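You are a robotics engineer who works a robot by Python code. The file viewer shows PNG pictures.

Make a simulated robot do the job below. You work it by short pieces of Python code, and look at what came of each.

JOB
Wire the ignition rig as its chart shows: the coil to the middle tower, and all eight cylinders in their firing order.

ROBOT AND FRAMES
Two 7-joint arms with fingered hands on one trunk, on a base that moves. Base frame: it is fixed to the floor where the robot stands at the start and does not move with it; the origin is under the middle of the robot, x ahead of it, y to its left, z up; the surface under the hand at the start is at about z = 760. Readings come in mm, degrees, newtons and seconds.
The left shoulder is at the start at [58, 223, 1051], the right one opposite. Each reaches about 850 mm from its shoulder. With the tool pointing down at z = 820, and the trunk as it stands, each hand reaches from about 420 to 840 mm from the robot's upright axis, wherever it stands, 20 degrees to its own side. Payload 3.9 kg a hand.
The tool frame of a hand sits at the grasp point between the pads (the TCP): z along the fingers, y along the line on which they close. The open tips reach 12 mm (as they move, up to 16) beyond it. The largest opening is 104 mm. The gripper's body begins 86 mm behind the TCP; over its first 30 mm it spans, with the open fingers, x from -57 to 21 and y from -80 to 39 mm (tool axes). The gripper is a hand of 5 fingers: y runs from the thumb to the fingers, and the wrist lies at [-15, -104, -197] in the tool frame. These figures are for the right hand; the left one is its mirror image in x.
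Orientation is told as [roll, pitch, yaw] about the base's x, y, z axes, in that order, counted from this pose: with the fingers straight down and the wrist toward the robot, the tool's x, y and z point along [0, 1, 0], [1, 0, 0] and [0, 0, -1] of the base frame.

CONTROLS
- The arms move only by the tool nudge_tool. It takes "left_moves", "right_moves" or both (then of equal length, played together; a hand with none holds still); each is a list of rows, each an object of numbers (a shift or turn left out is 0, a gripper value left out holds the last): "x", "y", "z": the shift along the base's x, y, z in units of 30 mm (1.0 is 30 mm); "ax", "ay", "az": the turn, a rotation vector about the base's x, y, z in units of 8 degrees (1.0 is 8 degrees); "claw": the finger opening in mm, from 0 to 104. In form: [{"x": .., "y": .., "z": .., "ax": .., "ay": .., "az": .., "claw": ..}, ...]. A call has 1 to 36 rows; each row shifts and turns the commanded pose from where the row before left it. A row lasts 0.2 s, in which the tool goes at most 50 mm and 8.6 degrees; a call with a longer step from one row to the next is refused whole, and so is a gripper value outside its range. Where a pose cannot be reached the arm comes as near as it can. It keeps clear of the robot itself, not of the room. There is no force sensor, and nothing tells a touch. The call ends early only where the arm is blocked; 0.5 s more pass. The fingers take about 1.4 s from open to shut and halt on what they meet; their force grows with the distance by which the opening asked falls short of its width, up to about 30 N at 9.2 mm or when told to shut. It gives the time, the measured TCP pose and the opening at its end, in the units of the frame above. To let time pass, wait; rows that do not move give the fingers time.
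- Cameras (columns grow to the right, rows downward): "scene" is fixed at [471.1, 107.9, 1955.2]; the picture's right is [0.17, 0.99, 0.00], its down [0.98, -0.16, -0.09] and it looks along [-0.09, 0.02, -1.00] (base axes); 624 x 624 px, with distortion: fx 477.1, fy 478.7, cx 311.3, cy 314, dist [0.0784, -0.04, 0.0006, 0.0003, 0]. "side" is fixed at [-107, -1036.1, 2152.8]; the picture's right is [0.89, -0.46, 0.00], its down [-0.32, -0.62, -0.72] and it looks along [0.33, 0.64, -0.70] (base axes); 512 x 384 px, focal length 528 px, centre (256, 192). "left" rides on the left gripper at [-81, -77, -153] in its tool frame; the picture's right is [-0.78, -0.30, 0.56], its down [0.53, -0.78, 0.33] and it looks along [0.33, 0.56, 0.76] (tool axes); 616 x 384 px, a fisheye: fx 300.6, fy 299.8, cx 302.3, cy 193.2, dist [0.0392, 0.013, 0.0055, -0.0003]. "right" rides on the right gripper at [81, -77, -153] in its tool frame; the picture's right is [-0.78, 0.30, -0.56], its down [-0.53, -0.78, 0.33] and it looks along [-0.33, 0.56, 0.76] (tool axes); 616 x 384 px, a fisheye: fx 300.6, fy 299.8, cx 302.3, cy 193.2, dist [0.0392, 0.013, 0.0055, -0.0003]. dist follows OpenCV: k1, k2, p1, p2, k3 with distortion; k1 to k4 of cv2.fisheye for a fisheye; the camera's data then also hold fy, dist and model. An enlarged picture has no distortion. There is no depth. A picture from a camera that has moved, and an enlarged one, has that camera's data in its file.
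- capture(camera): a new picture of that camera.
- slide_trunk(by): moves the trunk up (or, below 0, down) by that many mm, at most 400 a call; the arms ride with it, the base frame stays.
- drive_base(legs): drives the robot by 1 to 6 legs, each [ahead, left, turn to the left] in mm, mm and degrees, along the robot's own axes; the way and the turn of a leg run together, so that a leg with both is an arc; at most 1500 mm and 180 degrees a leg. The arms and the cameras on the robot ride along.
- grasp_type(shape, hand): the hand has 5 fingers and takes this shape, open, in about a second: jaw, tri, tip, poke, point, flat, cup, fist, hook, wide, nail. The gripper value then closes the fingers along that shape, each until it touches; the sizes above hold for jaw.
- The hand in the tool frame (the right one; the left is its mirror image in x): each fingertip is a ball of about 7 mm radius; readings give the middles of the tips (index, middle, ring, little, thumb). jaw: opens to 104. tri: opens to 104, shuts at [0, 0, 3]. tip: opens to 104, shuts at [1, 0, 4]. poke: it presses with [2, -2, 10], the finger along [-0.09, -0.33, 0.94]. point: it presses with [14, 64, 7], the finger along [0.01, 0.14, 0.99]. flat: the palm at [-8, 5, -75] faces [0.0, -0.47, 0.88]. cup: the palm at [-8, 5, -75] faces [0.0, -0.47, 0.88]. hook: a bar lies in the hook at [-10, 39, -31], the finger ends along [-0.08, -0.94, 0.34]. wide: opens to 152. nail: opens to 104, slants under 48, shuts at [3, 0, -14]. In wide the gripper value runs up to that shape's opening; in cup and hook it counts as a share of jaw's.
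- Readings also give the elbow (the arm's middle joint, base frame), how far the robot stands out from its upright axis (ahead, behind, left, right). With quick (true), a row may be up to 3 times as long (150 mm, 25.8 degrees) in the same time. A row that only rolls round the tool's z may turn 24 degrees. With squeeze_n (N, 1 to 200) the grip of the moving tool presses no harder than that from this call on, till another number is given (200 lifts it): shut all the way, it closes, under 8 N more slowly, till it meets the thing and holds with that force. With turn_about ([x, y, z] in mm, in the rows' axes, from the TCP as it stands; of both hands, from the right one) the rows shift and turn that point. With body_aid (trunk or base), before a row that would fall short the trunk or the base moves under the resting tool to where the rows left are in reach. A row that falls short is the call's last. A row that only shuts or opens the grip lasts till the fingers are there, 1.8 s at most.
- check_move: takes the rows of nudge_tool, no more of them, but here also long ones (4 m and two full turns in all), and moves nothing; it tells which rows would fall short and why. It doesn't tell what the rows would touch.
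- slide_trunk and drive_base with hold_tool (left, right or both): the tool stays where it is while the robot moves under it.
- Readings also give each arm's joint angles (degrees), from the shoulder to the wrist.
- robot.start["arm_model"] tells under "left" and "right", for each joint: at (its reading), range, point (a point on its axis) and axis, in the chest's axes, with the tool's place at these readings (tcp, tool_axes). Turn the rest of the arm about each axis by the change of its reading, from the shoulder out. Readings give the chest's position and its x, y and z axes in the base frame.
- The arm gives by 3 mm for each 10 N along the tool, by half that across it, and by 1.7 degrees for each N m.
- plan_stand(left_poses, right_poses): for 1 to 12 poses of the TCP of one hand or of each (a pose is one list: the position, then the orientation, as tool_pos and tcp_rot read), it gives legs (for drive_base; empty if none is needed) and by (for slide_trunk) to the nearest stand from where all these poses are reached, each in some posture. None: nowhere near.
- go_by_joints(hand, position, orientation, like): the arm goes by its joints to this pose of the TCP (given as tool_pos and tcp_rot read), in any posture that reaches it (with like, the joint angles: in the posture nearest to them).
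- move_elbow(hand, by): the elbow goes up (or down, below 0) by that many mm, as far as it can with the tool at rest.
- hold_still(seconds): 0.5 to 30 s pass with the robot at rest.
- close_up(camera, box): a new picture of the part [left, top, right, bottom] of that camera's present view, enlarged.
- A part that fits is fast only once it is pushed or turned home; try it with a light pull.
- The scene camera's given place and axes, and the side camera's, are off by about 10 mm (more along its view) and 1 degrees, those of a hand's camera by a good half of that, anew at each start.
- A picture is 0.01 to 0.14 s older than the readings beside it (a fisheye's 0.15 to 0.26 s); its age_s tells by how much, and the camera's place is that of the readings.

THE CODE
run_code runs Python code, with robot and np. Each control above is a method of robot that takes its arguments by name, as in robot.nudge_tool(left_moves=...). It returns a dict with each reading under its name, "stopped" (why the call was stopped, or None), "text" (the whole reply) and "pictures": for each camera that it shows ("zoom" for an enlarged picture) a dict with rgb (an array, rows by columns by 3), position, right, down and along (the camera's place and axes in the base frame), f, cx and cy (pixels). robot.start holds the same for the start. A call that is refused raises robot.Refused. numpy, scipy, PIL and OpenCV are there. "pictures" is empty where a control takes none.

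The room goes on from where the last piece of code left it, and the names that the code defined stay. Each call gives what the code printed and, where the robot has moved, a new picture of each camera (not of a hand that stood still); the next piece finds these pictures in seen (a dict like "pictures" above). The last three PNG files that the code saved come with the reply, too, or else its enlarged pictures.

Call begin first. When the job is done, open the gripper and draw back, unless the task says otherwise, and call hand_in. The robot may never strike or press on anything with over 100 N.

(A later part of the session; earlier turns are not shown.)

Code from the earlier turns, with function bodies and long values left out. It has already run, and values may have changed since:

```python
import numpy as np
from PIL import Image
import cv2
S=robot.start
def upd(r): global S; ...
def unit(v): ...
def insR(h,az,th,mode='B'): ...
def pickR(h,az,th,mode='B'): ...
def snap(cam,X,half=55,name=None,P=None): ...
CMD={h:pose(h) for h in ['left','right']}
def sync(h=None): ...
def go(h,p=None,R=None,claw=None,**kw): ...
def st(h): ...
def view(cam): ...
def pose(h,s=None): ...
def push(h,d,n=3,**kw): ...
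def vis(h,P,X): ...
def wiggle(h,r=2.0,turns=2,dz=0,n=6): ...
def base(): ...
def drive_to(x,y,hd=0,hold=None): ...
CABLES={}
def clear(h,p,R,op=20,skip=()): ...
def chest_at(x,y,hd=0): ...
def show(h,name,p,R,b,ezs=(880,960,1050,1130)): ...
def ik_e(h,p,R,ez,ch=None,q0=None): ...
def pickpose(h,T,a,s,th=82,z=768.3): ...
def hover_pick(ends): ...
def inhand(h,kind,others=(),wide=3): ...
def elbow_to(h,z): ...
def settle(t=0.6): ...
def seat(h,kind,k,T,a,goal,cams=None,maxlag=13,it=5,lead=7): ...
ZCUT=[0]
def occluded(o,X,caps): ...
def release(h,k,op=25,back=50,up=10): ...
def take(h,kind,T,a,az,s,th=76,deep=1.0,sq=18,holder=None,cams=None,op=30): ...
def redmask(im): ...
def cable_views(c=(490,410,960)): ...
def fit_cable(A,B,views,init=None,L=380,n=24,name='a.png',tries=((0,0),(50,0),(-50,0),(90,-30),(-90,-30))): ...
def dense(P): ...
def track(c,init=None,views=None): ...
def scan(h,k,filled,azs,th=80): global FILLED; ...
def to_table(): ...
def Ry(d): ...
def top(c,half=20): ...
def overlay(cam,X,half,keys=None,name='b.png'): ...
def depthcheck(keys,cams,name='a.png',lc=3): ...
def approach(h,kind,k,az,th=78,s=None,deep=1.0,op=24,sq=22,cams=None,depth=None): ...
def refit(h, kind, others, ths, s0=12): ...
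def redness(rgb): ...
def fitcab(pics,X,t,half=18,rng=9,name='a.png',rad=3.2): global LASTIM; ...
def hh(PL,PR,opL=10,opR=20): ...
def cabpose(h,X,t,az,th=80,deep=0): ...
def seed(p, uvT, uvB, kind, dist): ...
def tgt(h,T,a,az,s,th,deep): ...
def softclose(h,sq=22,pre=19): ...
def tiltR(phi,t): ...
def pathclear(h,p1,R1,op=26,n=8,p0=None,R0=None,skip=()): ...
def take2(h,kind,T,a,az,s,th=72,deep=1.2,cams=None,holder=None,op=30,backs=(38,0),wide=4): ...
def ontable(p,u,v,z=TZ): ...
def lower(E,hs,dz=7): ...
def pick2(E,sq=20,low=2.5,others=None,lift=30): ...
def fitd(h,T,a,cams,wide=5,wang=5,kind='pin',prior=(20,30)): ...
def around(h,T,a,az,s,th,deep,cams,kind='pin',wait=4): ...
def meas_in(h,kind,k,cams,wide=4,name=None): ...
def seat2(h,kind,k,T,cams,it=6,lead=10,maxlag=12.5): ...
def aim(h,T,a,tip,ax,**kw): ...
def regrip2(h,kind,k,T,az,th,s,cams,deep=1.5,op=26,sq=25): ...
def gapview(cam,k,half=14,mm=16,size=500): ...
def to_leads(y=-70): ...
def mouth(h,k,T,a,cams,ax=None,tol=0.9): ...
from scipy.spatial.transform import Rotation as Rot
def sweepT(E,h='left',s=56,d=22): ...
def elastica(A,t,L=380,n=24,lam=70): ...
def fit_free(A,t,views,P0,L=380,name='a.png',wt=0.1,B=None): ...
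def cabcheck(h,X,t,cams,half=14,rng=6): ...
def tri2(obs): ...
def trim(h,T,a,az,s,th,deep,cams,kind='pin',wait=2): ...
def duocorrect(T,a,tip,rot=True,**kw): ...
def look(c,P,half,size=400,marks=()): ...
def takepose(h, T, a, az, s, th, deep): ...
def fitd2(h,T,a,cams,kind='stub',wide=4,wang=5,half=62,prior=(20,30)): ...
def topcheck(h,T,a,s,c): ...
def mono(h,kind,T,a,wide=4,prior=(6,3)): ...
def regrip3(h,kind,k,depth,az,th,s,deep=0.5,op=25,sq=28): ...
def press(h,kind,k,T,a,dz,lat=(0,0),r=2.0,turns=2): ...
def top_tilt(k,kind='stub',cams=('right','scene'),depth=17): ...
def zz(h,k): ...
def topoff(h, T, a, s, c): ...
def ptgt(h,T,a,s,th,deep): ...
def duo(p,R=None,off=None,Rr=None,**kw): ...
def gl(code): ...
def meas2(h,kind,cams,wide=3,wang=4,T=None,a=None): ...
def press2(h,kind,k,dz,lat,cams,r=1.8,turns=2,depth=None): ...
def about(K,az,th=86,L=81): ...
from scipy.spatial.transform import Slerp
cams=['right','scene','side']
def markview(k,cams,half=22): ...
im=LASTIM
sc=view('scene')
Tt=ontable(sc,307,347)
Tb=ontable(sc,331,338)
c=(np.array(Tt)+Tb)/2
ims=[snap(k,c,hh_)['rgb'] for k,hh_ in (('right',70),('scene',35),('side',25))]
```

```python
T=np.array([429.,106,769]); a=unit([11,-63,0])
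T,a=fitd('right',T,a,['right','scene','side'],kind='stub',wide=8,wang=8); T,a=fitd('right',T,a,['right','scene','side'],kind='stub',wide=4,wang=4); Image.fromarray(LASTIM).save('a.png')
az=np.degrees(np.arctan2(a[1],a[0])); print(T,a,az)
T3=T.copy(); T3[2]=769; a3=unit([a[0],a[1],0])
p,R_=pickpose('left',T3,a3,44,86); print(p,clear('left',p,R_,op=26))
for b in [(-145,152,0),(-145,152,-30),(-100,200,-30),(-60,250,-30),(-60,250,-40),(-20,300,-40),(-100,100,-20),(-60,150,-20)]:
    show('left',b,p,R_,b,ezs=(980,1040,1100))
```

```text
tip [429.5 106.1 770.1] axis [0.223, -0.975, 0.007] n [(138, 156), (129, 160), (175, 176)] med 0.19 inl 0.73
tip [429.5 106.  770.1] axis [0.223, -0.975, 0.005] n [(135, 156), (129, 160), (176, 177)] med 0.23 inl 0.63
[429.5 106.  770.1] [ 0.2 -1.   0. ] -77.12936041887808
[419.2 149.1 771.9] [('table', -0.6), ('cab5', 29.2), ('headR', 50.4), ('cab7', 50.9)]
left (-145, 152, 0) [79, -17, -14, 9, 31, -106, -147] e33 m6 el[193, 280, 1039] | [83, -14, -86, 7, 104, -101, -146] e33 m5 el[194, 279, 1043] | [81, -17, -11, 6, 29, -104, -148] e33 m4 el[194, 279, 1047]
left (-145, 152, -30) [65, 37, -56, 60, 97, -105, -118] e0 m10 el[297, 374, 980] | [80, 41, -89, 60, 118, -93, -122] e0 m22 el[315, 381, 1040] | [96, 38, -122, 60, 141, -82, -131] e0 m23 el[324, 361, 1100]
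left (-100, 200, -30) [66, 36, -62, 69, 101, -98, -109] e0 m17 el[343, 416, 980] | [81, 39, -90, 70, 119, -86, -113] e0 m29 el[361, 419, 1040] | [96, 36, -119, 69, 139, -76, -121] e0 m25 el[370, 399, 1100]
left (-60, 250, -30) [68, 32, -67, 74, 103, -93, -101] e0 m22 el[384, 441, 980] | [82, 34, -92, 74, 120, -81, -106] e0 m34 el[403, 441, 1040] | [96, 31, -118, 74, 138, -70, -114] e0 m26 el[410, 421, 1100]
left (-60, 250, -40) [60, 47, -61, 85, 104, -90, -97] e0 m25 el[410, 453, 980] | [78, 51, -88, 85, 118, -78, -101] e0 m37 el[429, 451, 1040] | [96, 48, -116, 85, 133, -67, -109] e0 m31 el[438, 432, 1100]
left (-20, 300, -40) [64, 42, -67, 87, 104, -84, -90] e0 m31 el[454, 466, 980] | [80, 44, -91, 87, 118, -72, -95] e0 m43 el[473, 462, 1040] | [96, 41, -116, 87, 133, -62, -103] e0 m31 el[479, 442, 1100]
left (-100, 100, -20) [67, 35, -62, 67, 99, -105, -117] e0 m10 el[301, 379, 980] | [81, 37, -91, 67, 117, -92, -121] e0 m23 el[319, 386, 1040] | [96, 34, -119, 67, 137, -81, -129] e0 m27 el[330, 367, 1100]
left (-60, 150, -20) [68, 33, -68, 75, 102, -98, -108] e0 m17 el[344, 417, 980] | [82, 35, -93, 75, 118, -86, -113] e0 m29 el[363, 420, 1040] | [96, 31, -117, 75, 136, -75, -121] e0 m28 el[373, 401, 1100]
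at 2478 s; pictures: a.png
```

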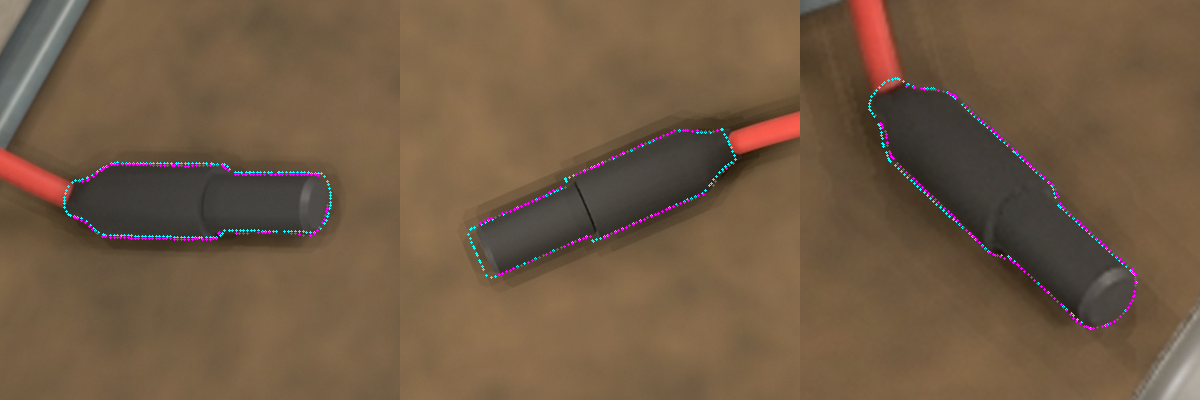

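```python
def segd(P,A,B):
    d=B-A; t=np.clip((P-A)@d/(d@d),0,1); return np.linalg.norm(P-(A+t[:,None]*d),axis=1).min()
ALLC=np.vstack(list(CABLES.values()))
def armclear(h,p,R_,el):
    w=p+R_@np.array([15 if h=='left' else -15,-104,-197.]); return min(segd(ALLC,np.array(el),w)-42,np.linalg.norm(ALLC-el,axis=1).min()-55)
res=[]
p,R_=pickpose('left',T3,a3,44,86)
for bx,by,hd in [(x,y,hd) for x in (-140,-80,-20) for y in (-60,20,100) for hd in (-40,-25,-10)]:
    for dz in (0,):
        cp,cR=chest_at(bx,by,hd)
        for ez in (1080,1150):
            q,e,m,el=ik_e('left',p,R_,ez,(cp+[0,0,dz],cR))
            if e<2 and m>5: res.append((round(armclear('left',p,R_,el)),bx,by,hd,dz,np.round(el).astype(int).tolist(),np.round(q).astype(int).tolist(),round(m)))
for r_ in sorted(res,reverse=True)[:14]: print(r_)
```

```text
(77, -20, 100, -40, 0, [351, -4, 1150], [105, -15, 128, 108, -107, -86, 148], 8)
(77, -20, 20, -40, 0, [398, -39, 1150], [105, -4, 126, 110, -113, -82, 138], 19)
(77, -20, -60, -25, 0, [387, -32, 1150], [105, -8, 128, 99, -120, -83, 140], 15)
(77, -80, 20, -40, 0, [360, -11, 1150], [105, 2, 126, 96, -118, -85, 146], 21)
(77, -80, -60, -40, 0, [375, -70, 1080], [92, 7, 112, 94, -110, -97, 132], 18)
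(77, -140, 20, -40, 0, [323, 29, 1150], [105, 11, 130, 80, -124, -87, 156], 16)
(77, -140, -60, -25, 0, [304, 62, 1150], [106, 10, 141, 65, -137, -88, 164], 6)
(77, -140, -60, -40, 0, [344, 4, 1150], [106, 21, 129, 78, -130, -86, 150], 18)
(61, -140, -60, -10, 0, [248, 242, 1080], [92, 28, -121, 40, 136, -98, -153], 17)
(49, -140, 20, -10, 0, [257, 271, 1080], [93, 18, -124, 38, 142, -96, -148], 19)
(42, -80, -60, -40, 0, [327, 318, 1150], [-16, 100, -15, 94, 131, -76, -141], 31)
(39, -20, -60, -10, 0, [332, 324, 1150], [109, 42, -138, 86, 139, -75, -140], 9)
(37, -140, -60, -25, 0, [269, 297, 1080], [89, 58, -107, 65, 124, -94, -142], 21)
(32, -80, 20, -25, 0, [345, 340, 1150], [111, 50, -142, 84, 143, -73, -137], 5)
at 2478 s; pictures: none, as the robot has not moved
```

```python
R1=CMD['left'][1]; R2=pickR('left',90,86); sl=Slerp([0,1],Rot.from_matrix([R1,R2]))
p1=CMD['left'][0]; p2=np.array([340,400,950.])
for f,ez in [(0.25,860),(0.5,910),(0.75,960),(1.0,1020)]:
    p=p1+(p2-p1)*np.sqrt(f); go('left',p,sl(f).as_matrix(),tol=16,step=20,dstep=7); elbow_to('left',ez)
st('left')
go('right',(350,-110,1030),insR('right',90,45),tol=14)
drive_to(-140,-20,0); st('left'); st('right')
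p,R_=pickpose('left',T3,a3,44,86)
for b in [(-140,-20,-20),(-120,-20,-20),(-120,-40,-22)]:
    q,e,m,el=ik_e('left',p,R_,1090,chest_at(*b),q0=[90,40,-110,60,130,-95,-140]); print(b,np.round(q),e,m,el,armclear('left',p,R_,el))
```

```text
left elbow [-40.1, 630.1, 912.9] [ 21.  52. -25. 138.  -3. -75. 103.]
left elbow [82.0, 630.4, 1015.1] [ 68.  52. -47. 120.  51. -97.  49.]
left cmd [340. 400. 950.] [ 4.  0. -0.] dev [ 2.9  0.2 -0.1] [-0.1 -0.   0.1] open 23.1 tips [-9.3, 18.1, 3.0] [-0.7, -19.2, 3.0] q [68, 52, -47, 120, 51, -97, 49] elb [82, 630, 1015]
base [-140.5  -15.9    0.3]
left cmd [349.4 226.8 950.8] [ 4.   0.1 -0.4] dev [-0. -0. -0.] [-0. -0. -0.] open 23.1 tips [-9.3, 18.1, 3.0] [-0.7, -19.2, 3.0] q [68, 52, -47, 120, 51, -97, 49] elb [92, 458, 1019]
right cmd [ 351.8 -281.7 1030.6] [45.1  0.  -0.3] dev [-0. -0. -0.] [-0. -0. -0.] open 27.3 tips [8.8, 20.4, 4.0] [-0.2, -20.4, 2.0] q [46, 66, -16, 108, 93, -66, 44] elb [3, -532, 1013]
(-140, -20, -20) [  93.   45. -116.   59.  131.  -92. -143.] 2.4988976201733915e-12 23.405018167911408 [ 274.6  299.7 1090. ] 37.19913543929344
(-120, -20, -20) [  93.   49. -113.   66.  128.  -90. -139.] 6.12223022043139e-13 25.223369990859453 [ 286.   319.6 1090. ] 27.67575101463848
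(-120, -40, -22) [  92.   54. -112.   69.  127.  -90. -139.] 6.209948895693296e-12 24.639714980289526 [ 283.1  314.8 1090. ] 30.045754969515727
at 2491 s; pictures: scene, right, left, side
```

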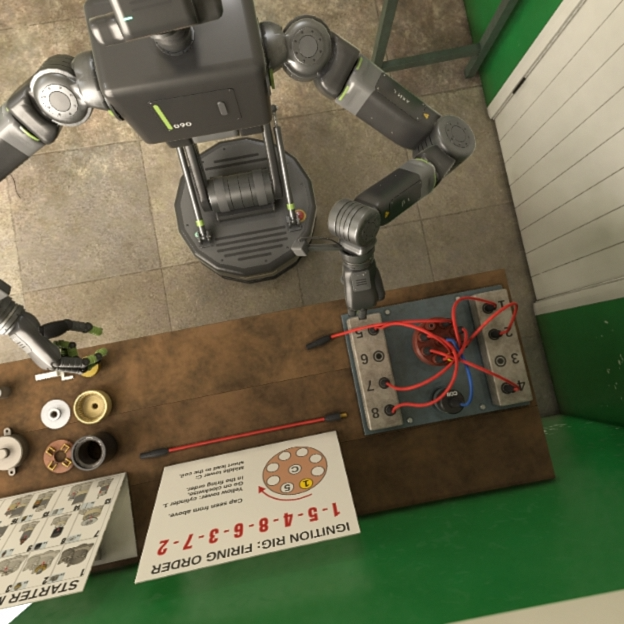

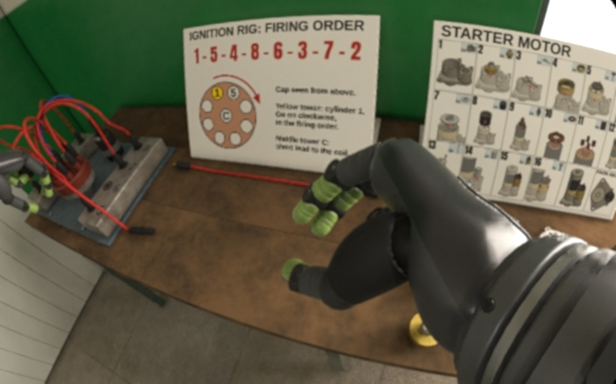

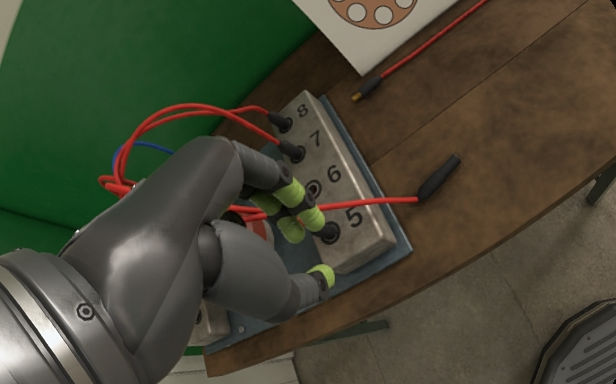

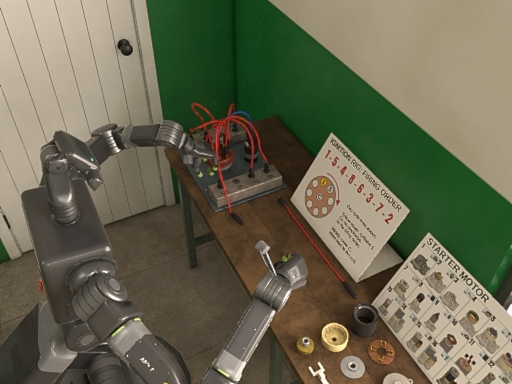

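```python
drive_to(-140,-20,-20); st('left'); st('right')
YW=[((400,70,920),35),((400,90,900),0),((405,110,880),-35),((412,130,860),-60),((419,149,835),-77)]
q0=np.array(S['left_joint angles'])
for p,az in YW:
    R_=pickR('left',az,86); q,e,m,el=ik_e('left',np.array(p,float),R_,1090,None,q0=q0); q0=q; print(p,az,np.round(q),round(e),round(m),np.round(el),round(armclear('left',np.array(p),R_,el)),clear('left',p,R_,op=26)[:2])
```

```text
base [-143.7  -18.3  -19.8]
left cmd [400.8  40.3 950.5] [  4.    0.1 -20.3] dev [-0. -0. -0.] [-0. -0. -0.] open 23.1 tips [-9.3, 18.1, 3.0] [-0.7, -19.2, 3.0] q [68, 52, -47, 120, 51, -97, 49] elb [235, 345, 1019]
right cmd [ 231.5 -439.5 1031.5] [ 45.1  -0.1 -20.2] dev [-0. -0. -0.] [-0. -0. -0.] open 27.3 tips [8.8, 20.4, 4.0] [-0.2, -20.4, 2.0] q [46, 66, -16, 108, 93, -66, 44] elb [-186, -555, 1013]
(400, 70, 920) 35 [ 86.  70. -76. 114.  79. -59.  10.] 0 30 [ 191.  418. 1090.] 139 [('table', 147.5), ('cab5', 148.8)]
(400, 90, 900) 0 [ 86.  69. -80. 100. 110. -62. -46.] 0 44 [ 194.  415. 1090.] 89 [('cab5', 100.9), ('table', 127.5)]
(405, 110, 880) -35 [ 89.  61. -86.  82. 124. -81. -89.] 0 34 [ 226.  380. 1090.] 57 [('cab5', 66.5), ('table', 107.5)]
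(412, 130, 860) -60 [  91.   53.  -92.   70.  124.  -96. -115.] 0 19 [ 250.  344. 1090.] 50 [('cab5', 27.5), ('table', 87.5)]
(419, 149, 835) -77 [  92.   48.  -98.   62.  122. -102. -134.] 0 13 [ 263.  319. 1090.] 48 [('cab5', 38.1), ('cab7', 59.6)]
at 2494 s; pictures: scene, right, left, side
```

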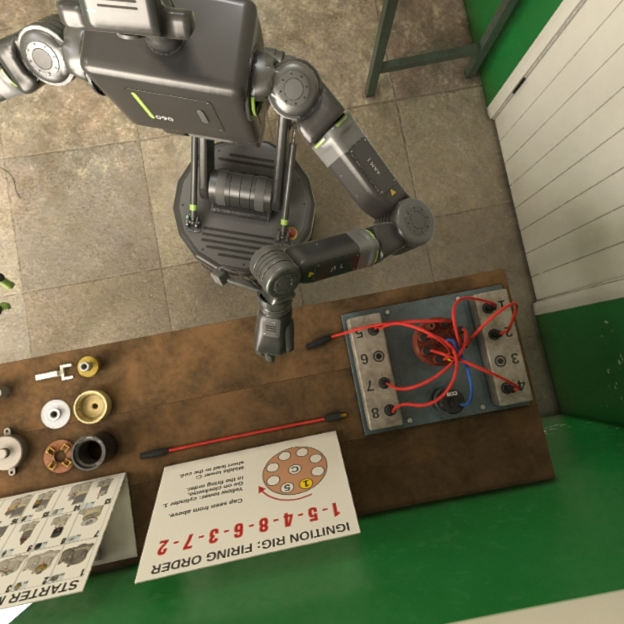

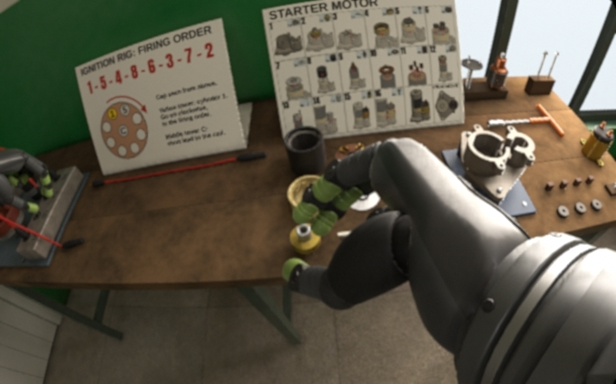

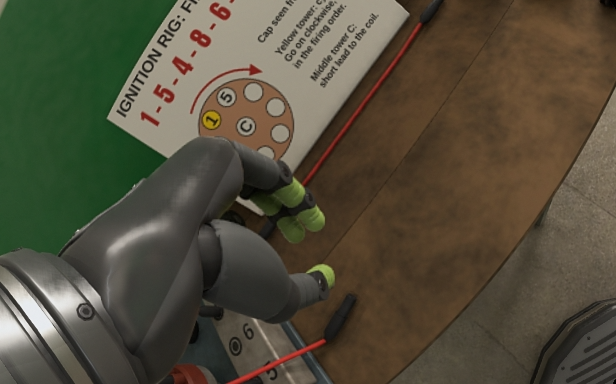

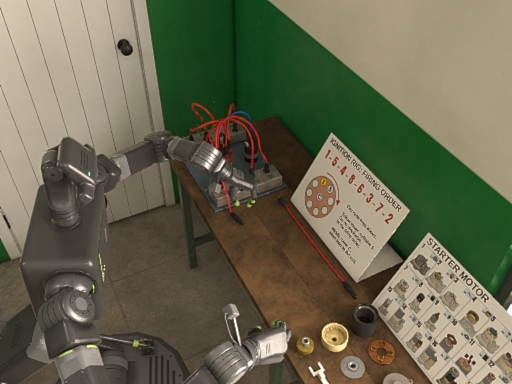

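```python
YW=[((400,50,920),35),((400,60,900),0),((405,80,880),-35),((412,100,860),-60),((419,125,845),-77)]
for i,(p,az) in enumerate(YW):
    go('left',p,pickR('left',az,86),tol=14,step=20,dstep=7)
    if abs(S['left_elbow'][2]-1095)>25: elbow_to('left',1095)
st('left')
E=hover_pick({'left':('stub',T3,a3,44)}); print(E, armclear('left',*pose('left'),S['left_elbow']))
```

```text
left elbow [204.2, 408.2, 1094.6] [ 89.  67. -80. 115.  77. -59.  14.]
left elbow [235.8, 364.3, 1102.1] [ 93.  58. -92.  83. 126. -77. -87.]
left cmd [419. 125. 845.] [   4.    0. -167.] dev [-0.8  0.4 -0.5] [-0.1  0.4  0.1] open 23.1 tips [-9.3, 18.1, 3.0] [-0.7, -19.2, 3.0] q [91, 47, -94, 63, 121, -104, -130] elb [269, 310, 1087]
left plug [430.8 110.  772.1] [0.228, -0.973, 0.025] -> on table [430.2 107.7 769. ] [0.22, -0.976, 0.0]
left cmd [419.1 149.3 831.9] [   8.     0.  -167.1] dev [-1.   1.6  0.4] [0.2 0.3 0.1] open 26.5 tips [-10.2, 20.4, 3.6] [0.3, -21.0, 2.8] q [89, 51, -93, 64, 121, -102, -136] elb [256, 333, 1079]
{'left': ('stub', array([430.2, 107.7, 769. ]), array([ 0.2, -1. ,  0. ]), 44)} 35.24076319923856
at 2505 s; pictures: scene, left, side, a.png
```

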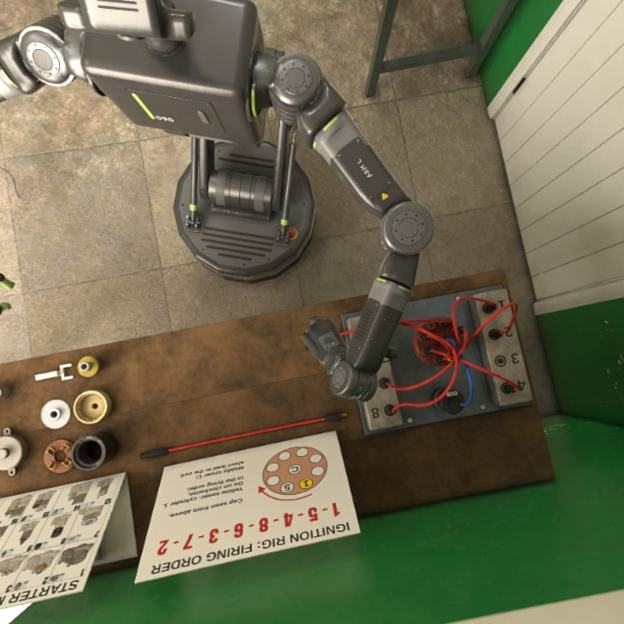

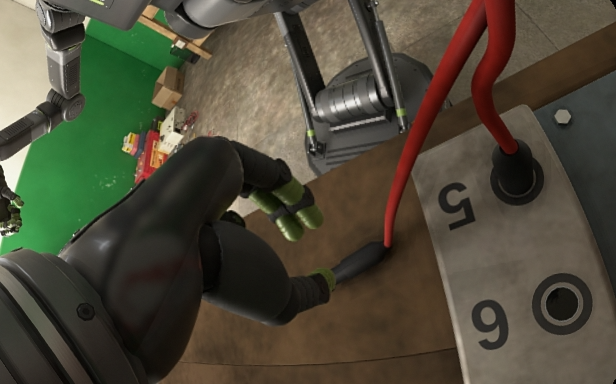

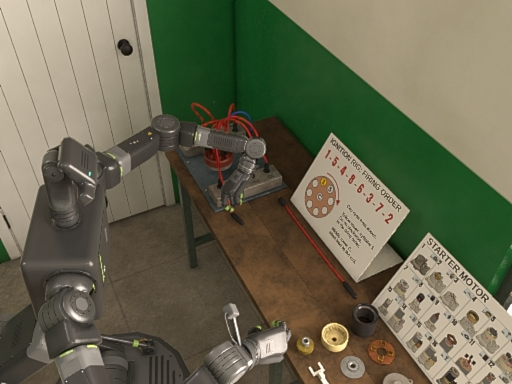

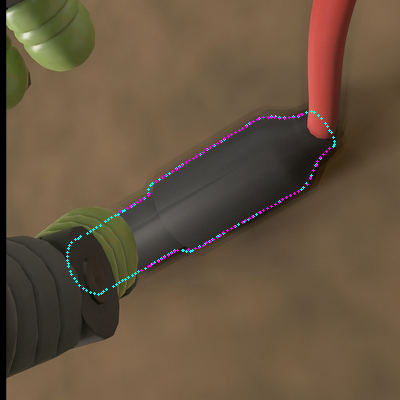

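```python
elbow_to('left',1110)
k_,T,a,s_=E['left']
pick2({'left':('stub',T,a,45,83)},sq=18,lift=25); print(armclear('left',*pose('left'),S['left_elbow']))
```

```text
left elbow [260.8, 326.1, 1109.2] [  97.   50. -109.   64.  130.  -97. -140.]
left cmd [420.5 151.7 769.4] [   7.     0.  -167.3] dev [-1.7  0.3  2.9] [-0.4  0.3 -0.2] open 25.5 tips [-8.7, 20.4, 4.5] [0.3, -21.0, 2.8] q [91, 47, -110, 59, 129, -93, -144] elb [269, 311, 1081]
    s=45.3 out=-0.3 side=-0.4 theta=83
left cmd [420.5 151.7 794.4] [   7.     0.  -167.3] dev [-1.3 -0.3 -0.3] [-0.2  0.1 -0.1] open 11.3 tips [-8.1, 13.6, 3.9] [-0.3, -14.5, 2.8] q [93, 48, -109, 61, 129, -94, -142] elb [264, 317, 1089]
  in hand left [42.4 -3.9 11.7] [0.979, -0.023, 0.201] s=43.2 out=-0.6 side=-1.9 theta=78
31.372335479811966
at 2514 s; pictures: scene, left, side, a.png
```

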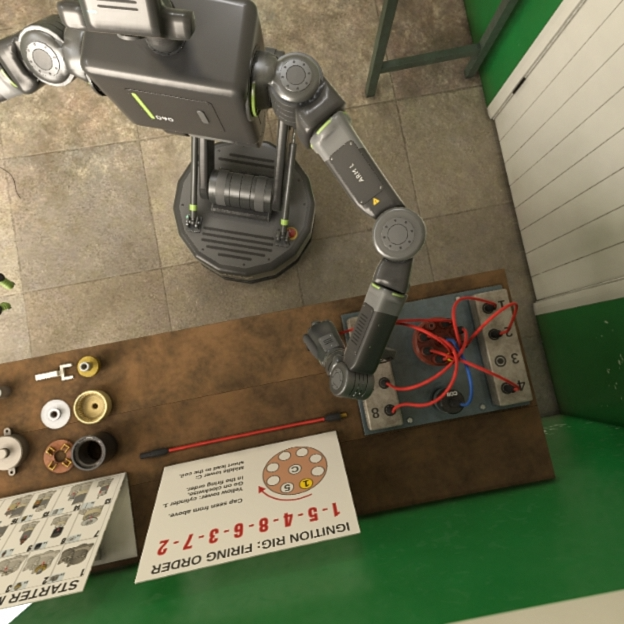

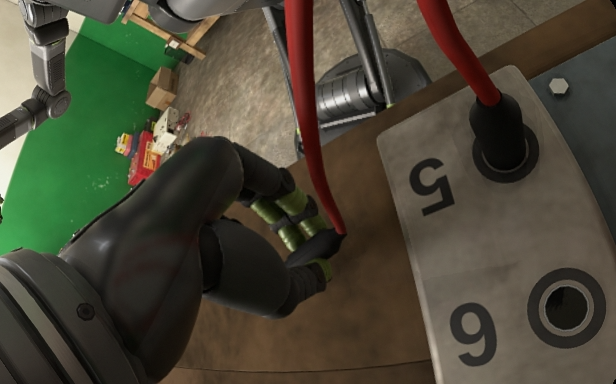

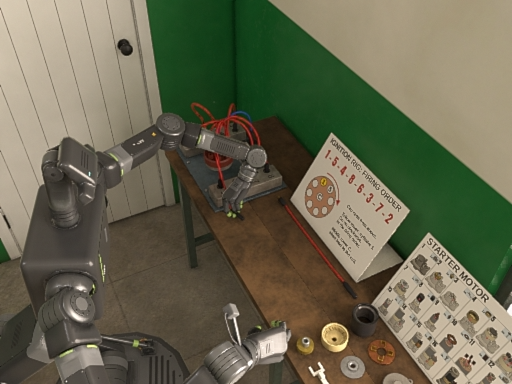

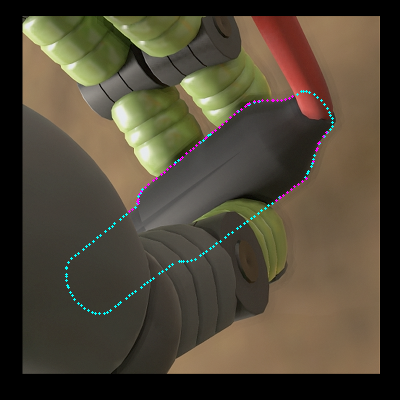

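```python
print(S['trunk travel left (down, up)'])
def chk(h,WP,b,dz,ez,q0):
    cp,cR=chest_at(*b)
    for p,az,th in WP:
        R_=pickR(h,az,th); q,e,m,el=ik_e(h,np.array(p,float),R_,ez,(cp+[0,0,dz],cR),q0=q0); q0=q
        print(b,p,az,th,np.round(q).astype(int).tolist(),'e',round(e),'m',round(m),np.round(el).astype(int).tolist(),round(armclear(h,np.array(p),R_,el)),clear(h,p,R_,op=12,skip=('w3',))[:2])
    return q0
q0=np.array(S['left_joint angles'])
q0=chk('left',[((405,110,880),-65,86),((400,115,930),-45,88)],base(),0,1110,q0)
q0=chk('left',[((400,115,1030),-45,88),((400,190,1120),-15,95),((420,270,1190),10,100)],base(),100,1230,q0)
for b in [(-60,250,0),(-20,350,0)]:
    q1=chk('left',[((420,270,1190),10,100),((480,390,1215),40,105),((530,480,1170),75,120)],b,100,1230,q0)
    q1=chk('left',[((547,540,1080),88,140),((547,556,980),92,160),((547,556,900),95,168),((547,556,845),95,162)],b,40,960,q1)
```

```text
[-227.0, 164.0]
[-143.7  -18.3  -19.8] (405, 110, 880) -65 86 [97, 51, -98, 72, 128, -96, -116] e 0 m 19 [258, 332, 1110] 76 [('cab5', 55.8), ('table', 107.5)]
[-143.7  -18.3  -19.8] (400, 115, 930) -45 88 [96, 58, -87, 79, 126, -94, -93] e 0 m 21 [238, 365, 1110] 87 [('cab5', 83.4), ('headR', 144.2)]
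[-143.7  -18.3  -19.8] (400, 115, 1030) -45 88 [103, 58, -98, 79, 131, -90, -95] e 0 m 25 [237, 365, 1230] 180 [('cab5', 157.8), ('cab7', 200.7)]
[-143.7  -18.3  -19.8] (400, 190, 1120) -15 95 [103, 68, -81, 79, 127, -98, -65] e 0 m 17 [198, 412, 1230] 223 [('cab5', 142.9), ('cab7', 208.0)]
[-143.7  -18.3  -19.8] (420, 270, 1190) 10 100 [101, 70, -62, 66, 117, -108, -47] e 0 m 7 [191, 419, 1230] 264 [('cab5', 155.7), ('cab7', 209.2)]
(-60, 250, 0) (420, 270, 1190) 10 100 [98, 23, -60, 79, 108, -89, -15] e 0 m 26 [285, 585, 1230] 206 [('cab5', 155.7), ('cab7', 209.2)]
(-60, 250, 0) (480, 390, 1215) 40 105 [98, 35, -55, 75, 101, -90, -1] e 0 m 25 [254, 649, 1230] 247 [('cab5', 169.8), ('cab8', 184.0)]
(-60, 250, 0) (530, 480, 1170) 75 120 [100, 52, -73, 78, 106, -67, 21] e 0 m 48 [193, 720, 1230] 269 [('cab2', 142.6), ('cab4', 144.0)]
(-60, 250, 0) (547, 540, 1080) 88 140 [62, 22, 14, 75, 57, -100, 19] e 1 m 15 [240, 602, 999] 126 [('cab4', 84.5), ('cab2', 105.4)]
(-60, 250, 0) (547, 556, 980) 92 160 [58, 6, 50, 68, 41, -104, 2] e 0 m 11 [242, 522, 960] 89 [('cab4', 46.8), ('cab2', 65.5)]
(-60, 250, 0) (547, 556, 900) 95 168 [59, 2, 71, 59, 30, -102, -13] e 0 m 13 [245, 502, 960] 83 [('cab4', 30.2), ('cab2', 33.0)]
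(-60, 250, 0) (547, 556, 845) 95 162 [60, 2, 77, 53, 21, -98, -24] e 0 m 17 [244, 506, 960] 78 [('headL', 12.0), ('w2', 21.4)]
(-20, 350, 0) (420, 270, 1190) 10 100 [98, 11, -60, 81, 101, -85, -4] e 0 m 30 [342, 620, 1230] 192 [('cab5', 155.7), ('cab7', 209.2)]
(-20, 350, 0) (480, 390, 1215) 40 105 [98, 28, -56, 86, 96, -86, 15] e 0 m 29 [314, 713, 1230] 252 [('cab5', 169.8), ('cab8', 184.0)]
(-20, 350, 0) (530, 480, 1170) 75 120 [99, 49, -73, 94, 96, -63, 42] e 0 m 50 [248, 807, 1230] 277 [('cab2', 142.6), ('cab4', 144.0)]
(-20, 350, 0) (547, 540, 1080) 88 140 [54, 22, 3, 96, 61, -95, 37] e 0 m 20 [257, 695, 960] 153 [('cab4', 84.5), ('cab2', 105.4)]
(-20, 350, 0) (547, 556, 980) 92 160 [58, -17, 59, 92, 26, -112, -1] e 0 m 3 [275, 497, 960] 66 [('cab4', 46.8), ('cab2', 65.5)]
(-20, 350, 0) (547, 556, 900) 95 168 [58, -19, 77, 84, 23, -108, -15] e 0 m 4 [271, 484, 960] 65 [('cab4', 30.2), ('cab2', 33.0)]
(-20, 350, 0) (547, 556, 845) 95 162 [59, -19, 82, 80, 16, -105, -27] e 0 m 4 [272, 487, 960] 60 [('headL', 12.0), ('w2', 21.4)]
at 2514 s; pictures: none, as the robot has not moved
```

```python
for p,az,th in [((405,120,880),-68,84),((398,125,930),-52,84)]:
    go('left',p,pickR('left',az,th),tol=14,step=20,dstep=7)
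r=upd(robot.slide_trunk(by=100)); print(r['stopped']); sync(); st('left')
inhand('left','stub'); im=LASTIM
c=np.array([420,290,980.])
Image.fromarray(np.hstack([snap('left',c,150)['rgb'][:616,:616],cv2.resize(snap('right',c,70)['rgb'],(616,616))])).save('b.png'); Image.fromarray(im).save('a.png')
```

```text
None
left cmd [ 397.2  125.6 1028.7] [   6.     0.1 -142.1] dev [-0. -0. -0.] [-0. -0. -0.] open 11.7 tips [-7.4, 11.5, 4.3] [1.2, -14.2, 2.0] q [69, 50, -49, 74, 108, -110, -96] elb [226, 343, 1144]
  in hand left [43. -3. 11.] [0.981, -0.003, 0.193] s=43.6 out=-1.0 side=-1.9 theta=79
at 2518 s; pictures: scene, right, left, side, b.png, a.png
```

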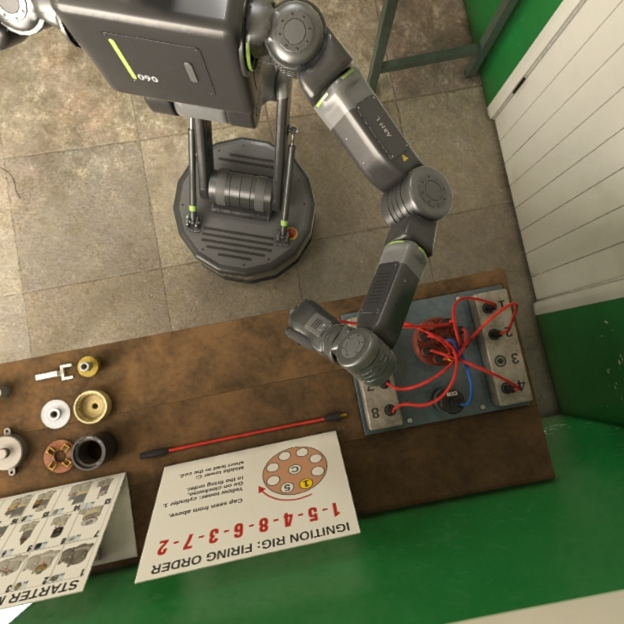

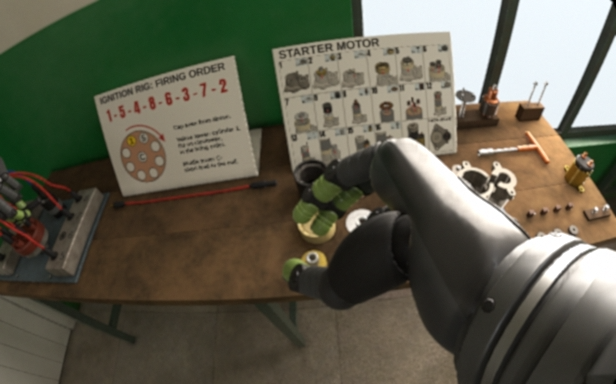

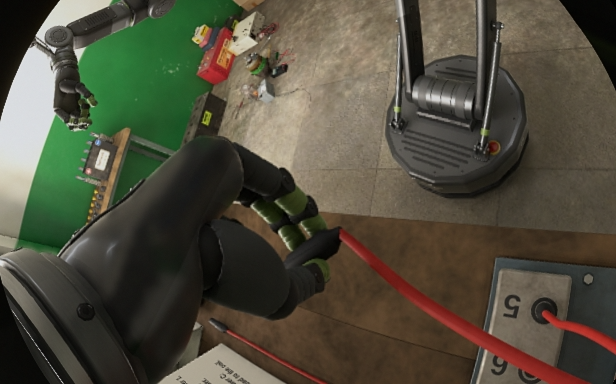

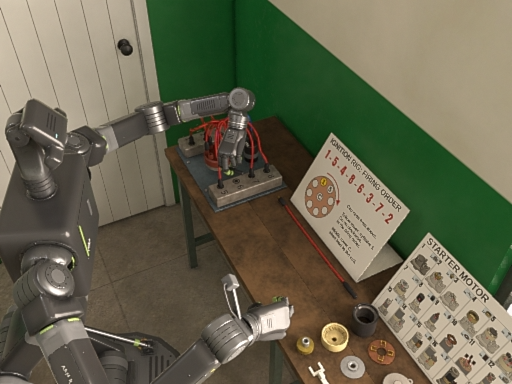

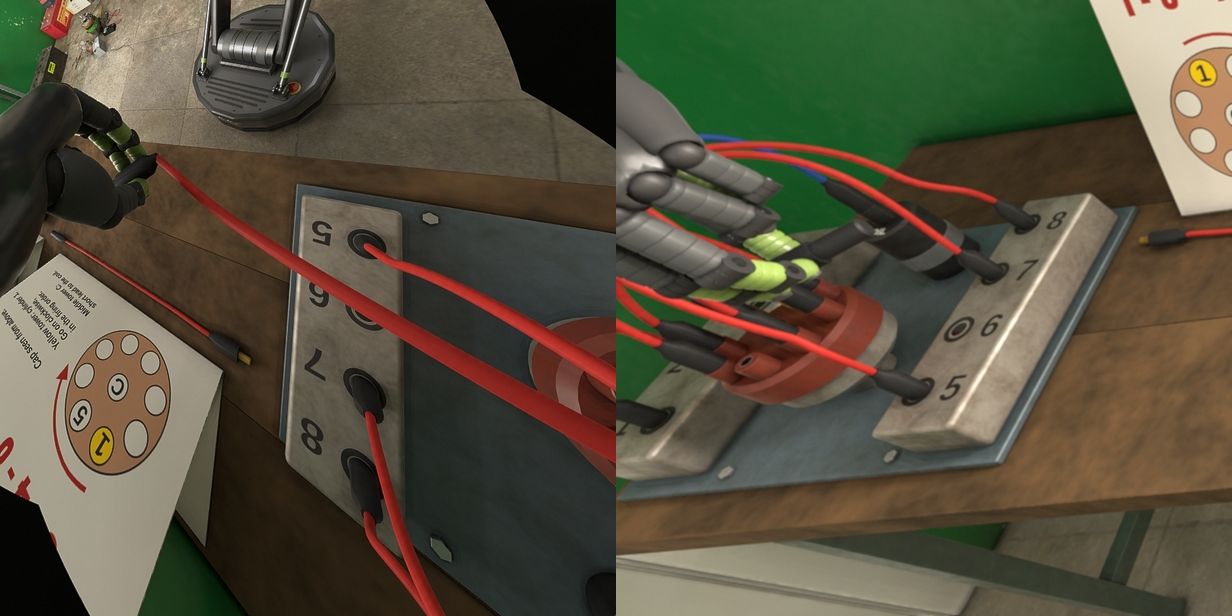

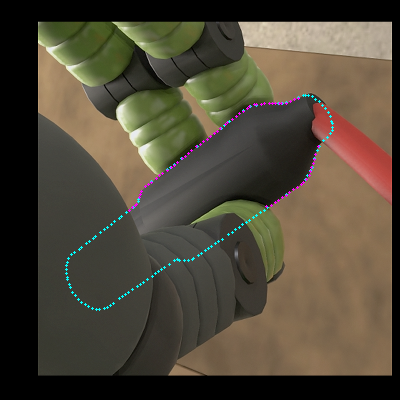

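```python
elbow_to('left',1230)
for p,az,th in [((398,190,1120),-30,90),((415,265,1185),0,95)]:
    go('left',p,pickR('left',az,th),tol=14,step=20,dstep=7)
st('left'); inhand('left','stub'); im=LASTIM
c=np.array([440,380,1030.])
Image.fromarray(np.hstack([cv2.resize(snap('side',c,55)['rgb'],(820,616)),cv2.resize(snap('right',c,70)['rgb'],(616,616))])).save('b.png'); Image.fromarray(im).save('a.png')
```

```text
left elbow [222.5, 363.6, 1227.5] [  95.   56.  -94.   73.  130.  -94. -105.]
left cmd [ 415.  265. 1185.] [ -5.  -0. -90.] dev [ 1.1  1.6 -1.4] [-0.2 -0.1  0.1] open 11.3 tips [-7.4, 11.5, 4.3] [1.2, -14.2, 2.0] q [113, 68, -90, 63, 126, -102, -62] elb [170, 420, 1268]
  in hand left [42.7 -3.  11.8] [0.976, 0.001, 0.216] s=43.4 out=-1.2 side=-2.0 theta=78
at 2523 s; pictures: scene, left, side, b.png, a.png
```

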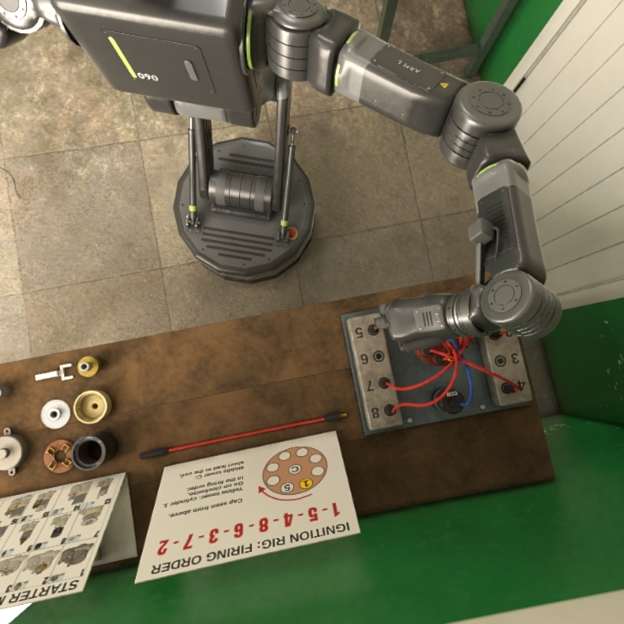

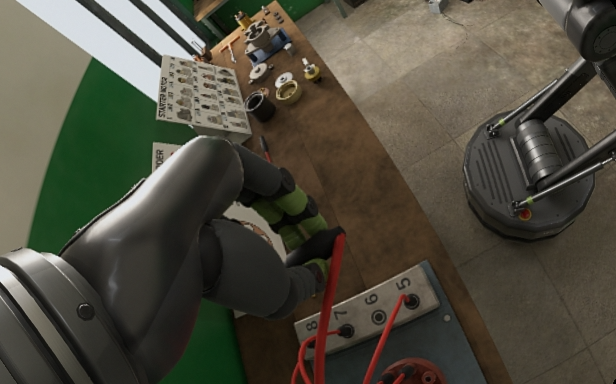

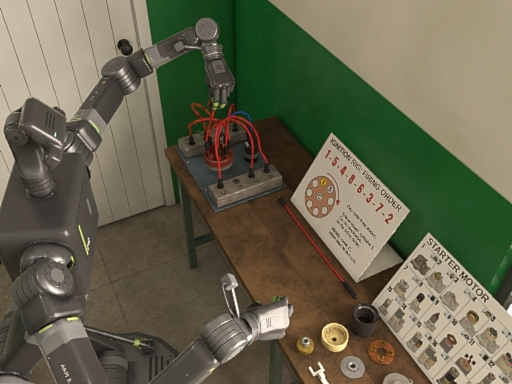

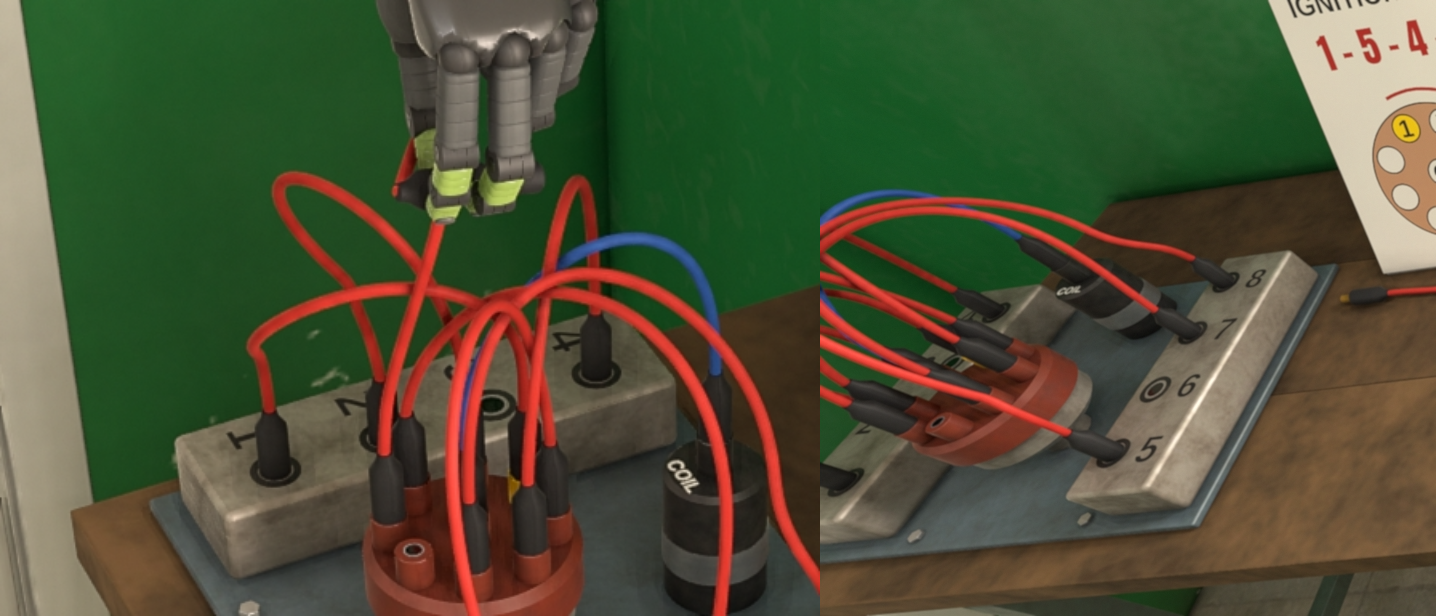

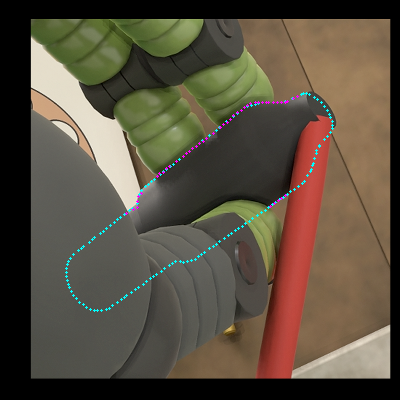

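```python
go('left',(470,275,1185),pickR('left',5,95),tol=14,step=20)
P0=pose('left'); drive_to(-50,330,0,hold='left'); st('left'); st('right'); print(pose('left')[0]-P0[0])
inhand('left','stub'); Image.fromarray(LASTIM).save('a.png')
```

```text
base [-106.5  285.3   -3.1]
left cmd [ 472.8  266.3 1185.4] [ -5.3  -0.3 -85.4] dev [-0. -0. -0.] [-0. -0. -0.] open 11.3 tips [-7.4, 11.5, 4.3] [1.2, -14.2, 2.0] q [107, 7, -91, 35, 130, -84, -50] elb [233, 512, 1309]
right cmd [ 372.4   -9.7 1131.2] [45.1 -0.1 -3.5] dev [-0. -0. -0.] [-0. -0. -0.] open 27.3 tips [8.8, 20.4, 4.0] [-0.2, -20.4, 2.0] q [43, 59, -15, 103, 89, -70, 42] elb [10, -224, 1097]
[ 0.7 -7.8  1.5]
  in hand left [42.5 -2.7 12.3] [0.973, 0.008, 0.231] s=43.3 out=-1.3 side=-2.1 theta=77
at 2532 s; pictures: scene, right, left, side, a.png
```

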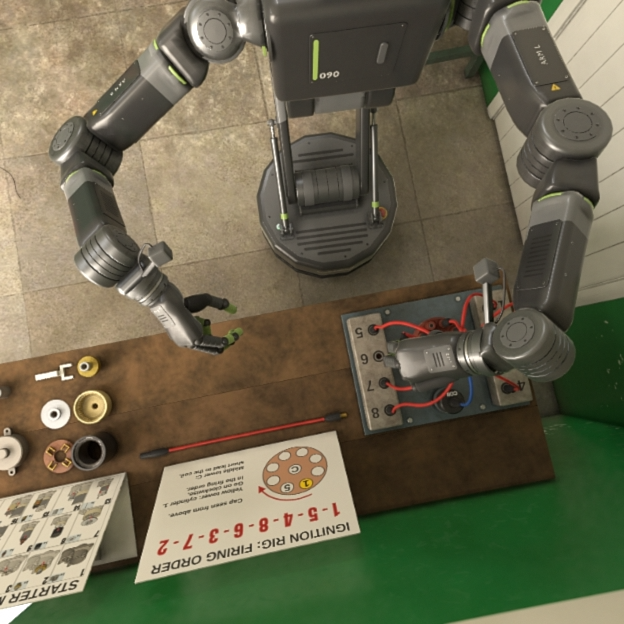

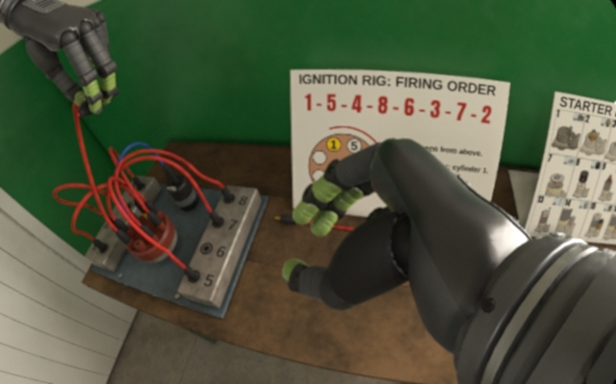

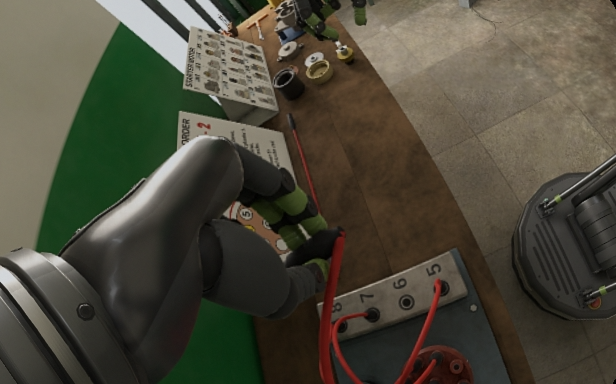

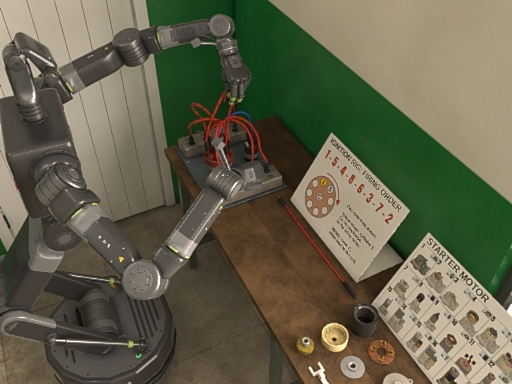

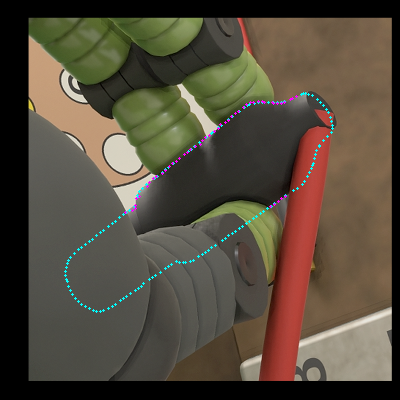

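```python
drive_to(-35,325,0); st('left')
q0=np.array(S['left_joint angles'])
chk('left',[((565,400,1170),28,100),((565,475,1140),58,115),((550,540,1090),85,135)],base(),0,1200,q0)
for p,az,th in [((565,400,1170),28,100),((565,475,1140),58,115)]:
    go('left',p,pickR('left',az,th),tol=14,step=20,dstep=7)
st('left'); inhand('left','stub'); im=LASTIM
c=np.array([490,440,1030.])
Image.fromarray(np.hstack([cv2.resize(snap('side',c,55)['rgb'],(820,616)),cv2.resize(snap('right',c,80)['rgb'],(616,616))])).save('b.png'); Image.fromarray(im).save('a.png')
```

```text
base [-36.3 333.7   0.2]
left cmd [ 541.8  341.  1185.1] [ -5.4  -0.4 -82.2] dev [-0. -0. -0.] [-0. -0. -0.] open 11.3 tips [-7.4, 11.5, 4.3] [1.2, -14.2, 2.0] q [107, 7, -91, 35, 130, -84, -50] elb [290, 572, 1306]
[-36.3 333.7   0.2] (565, 400, 1170) 28 100 [85, -1, -7, 42, 45, -106, -35] e 0 m 9 [304, 543, 1200] 161 [('cabb', 141.3), ('cab4', 142.0)]
[-36.3 333.7   0.2] (565, 475, 1140) 58 115 [86, -19, 59, 61, -23, -112, -41] e 0 m 3 [292, 460, 1200] 168 [('cab4', 115.5), ('cabb', 124.5)]
[-36.3 333.7   0.2] (550, 540, 1090) 85 135 [88, -21, 85, 81, -31, -107, -38] e 0 m 2 [288, 449, 1200] 156 [('cab4', 92.1), ('cab2', 112.2)]
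left cmd [ 565.  475. 1140.] [-25.   0. -32.] dev [ 0.3 -0.4 -0.3] [ 0.3  0.1 -0.1] open 11.3 tips [-7.4, 11.5, 4.3] [1.2, -14.2, 2.0] q [106, 36, -98, 61, 127, -61, -4] elb [248, 725, 1278]
  in hand left [42.9 -2.8 11.7] [0.977, 0.004, 0.212] s=43.6 out=-1.2 side=-1.9 theta=78
at 2540 s; pictures: scene, right, left, side, b.png, a.png
```

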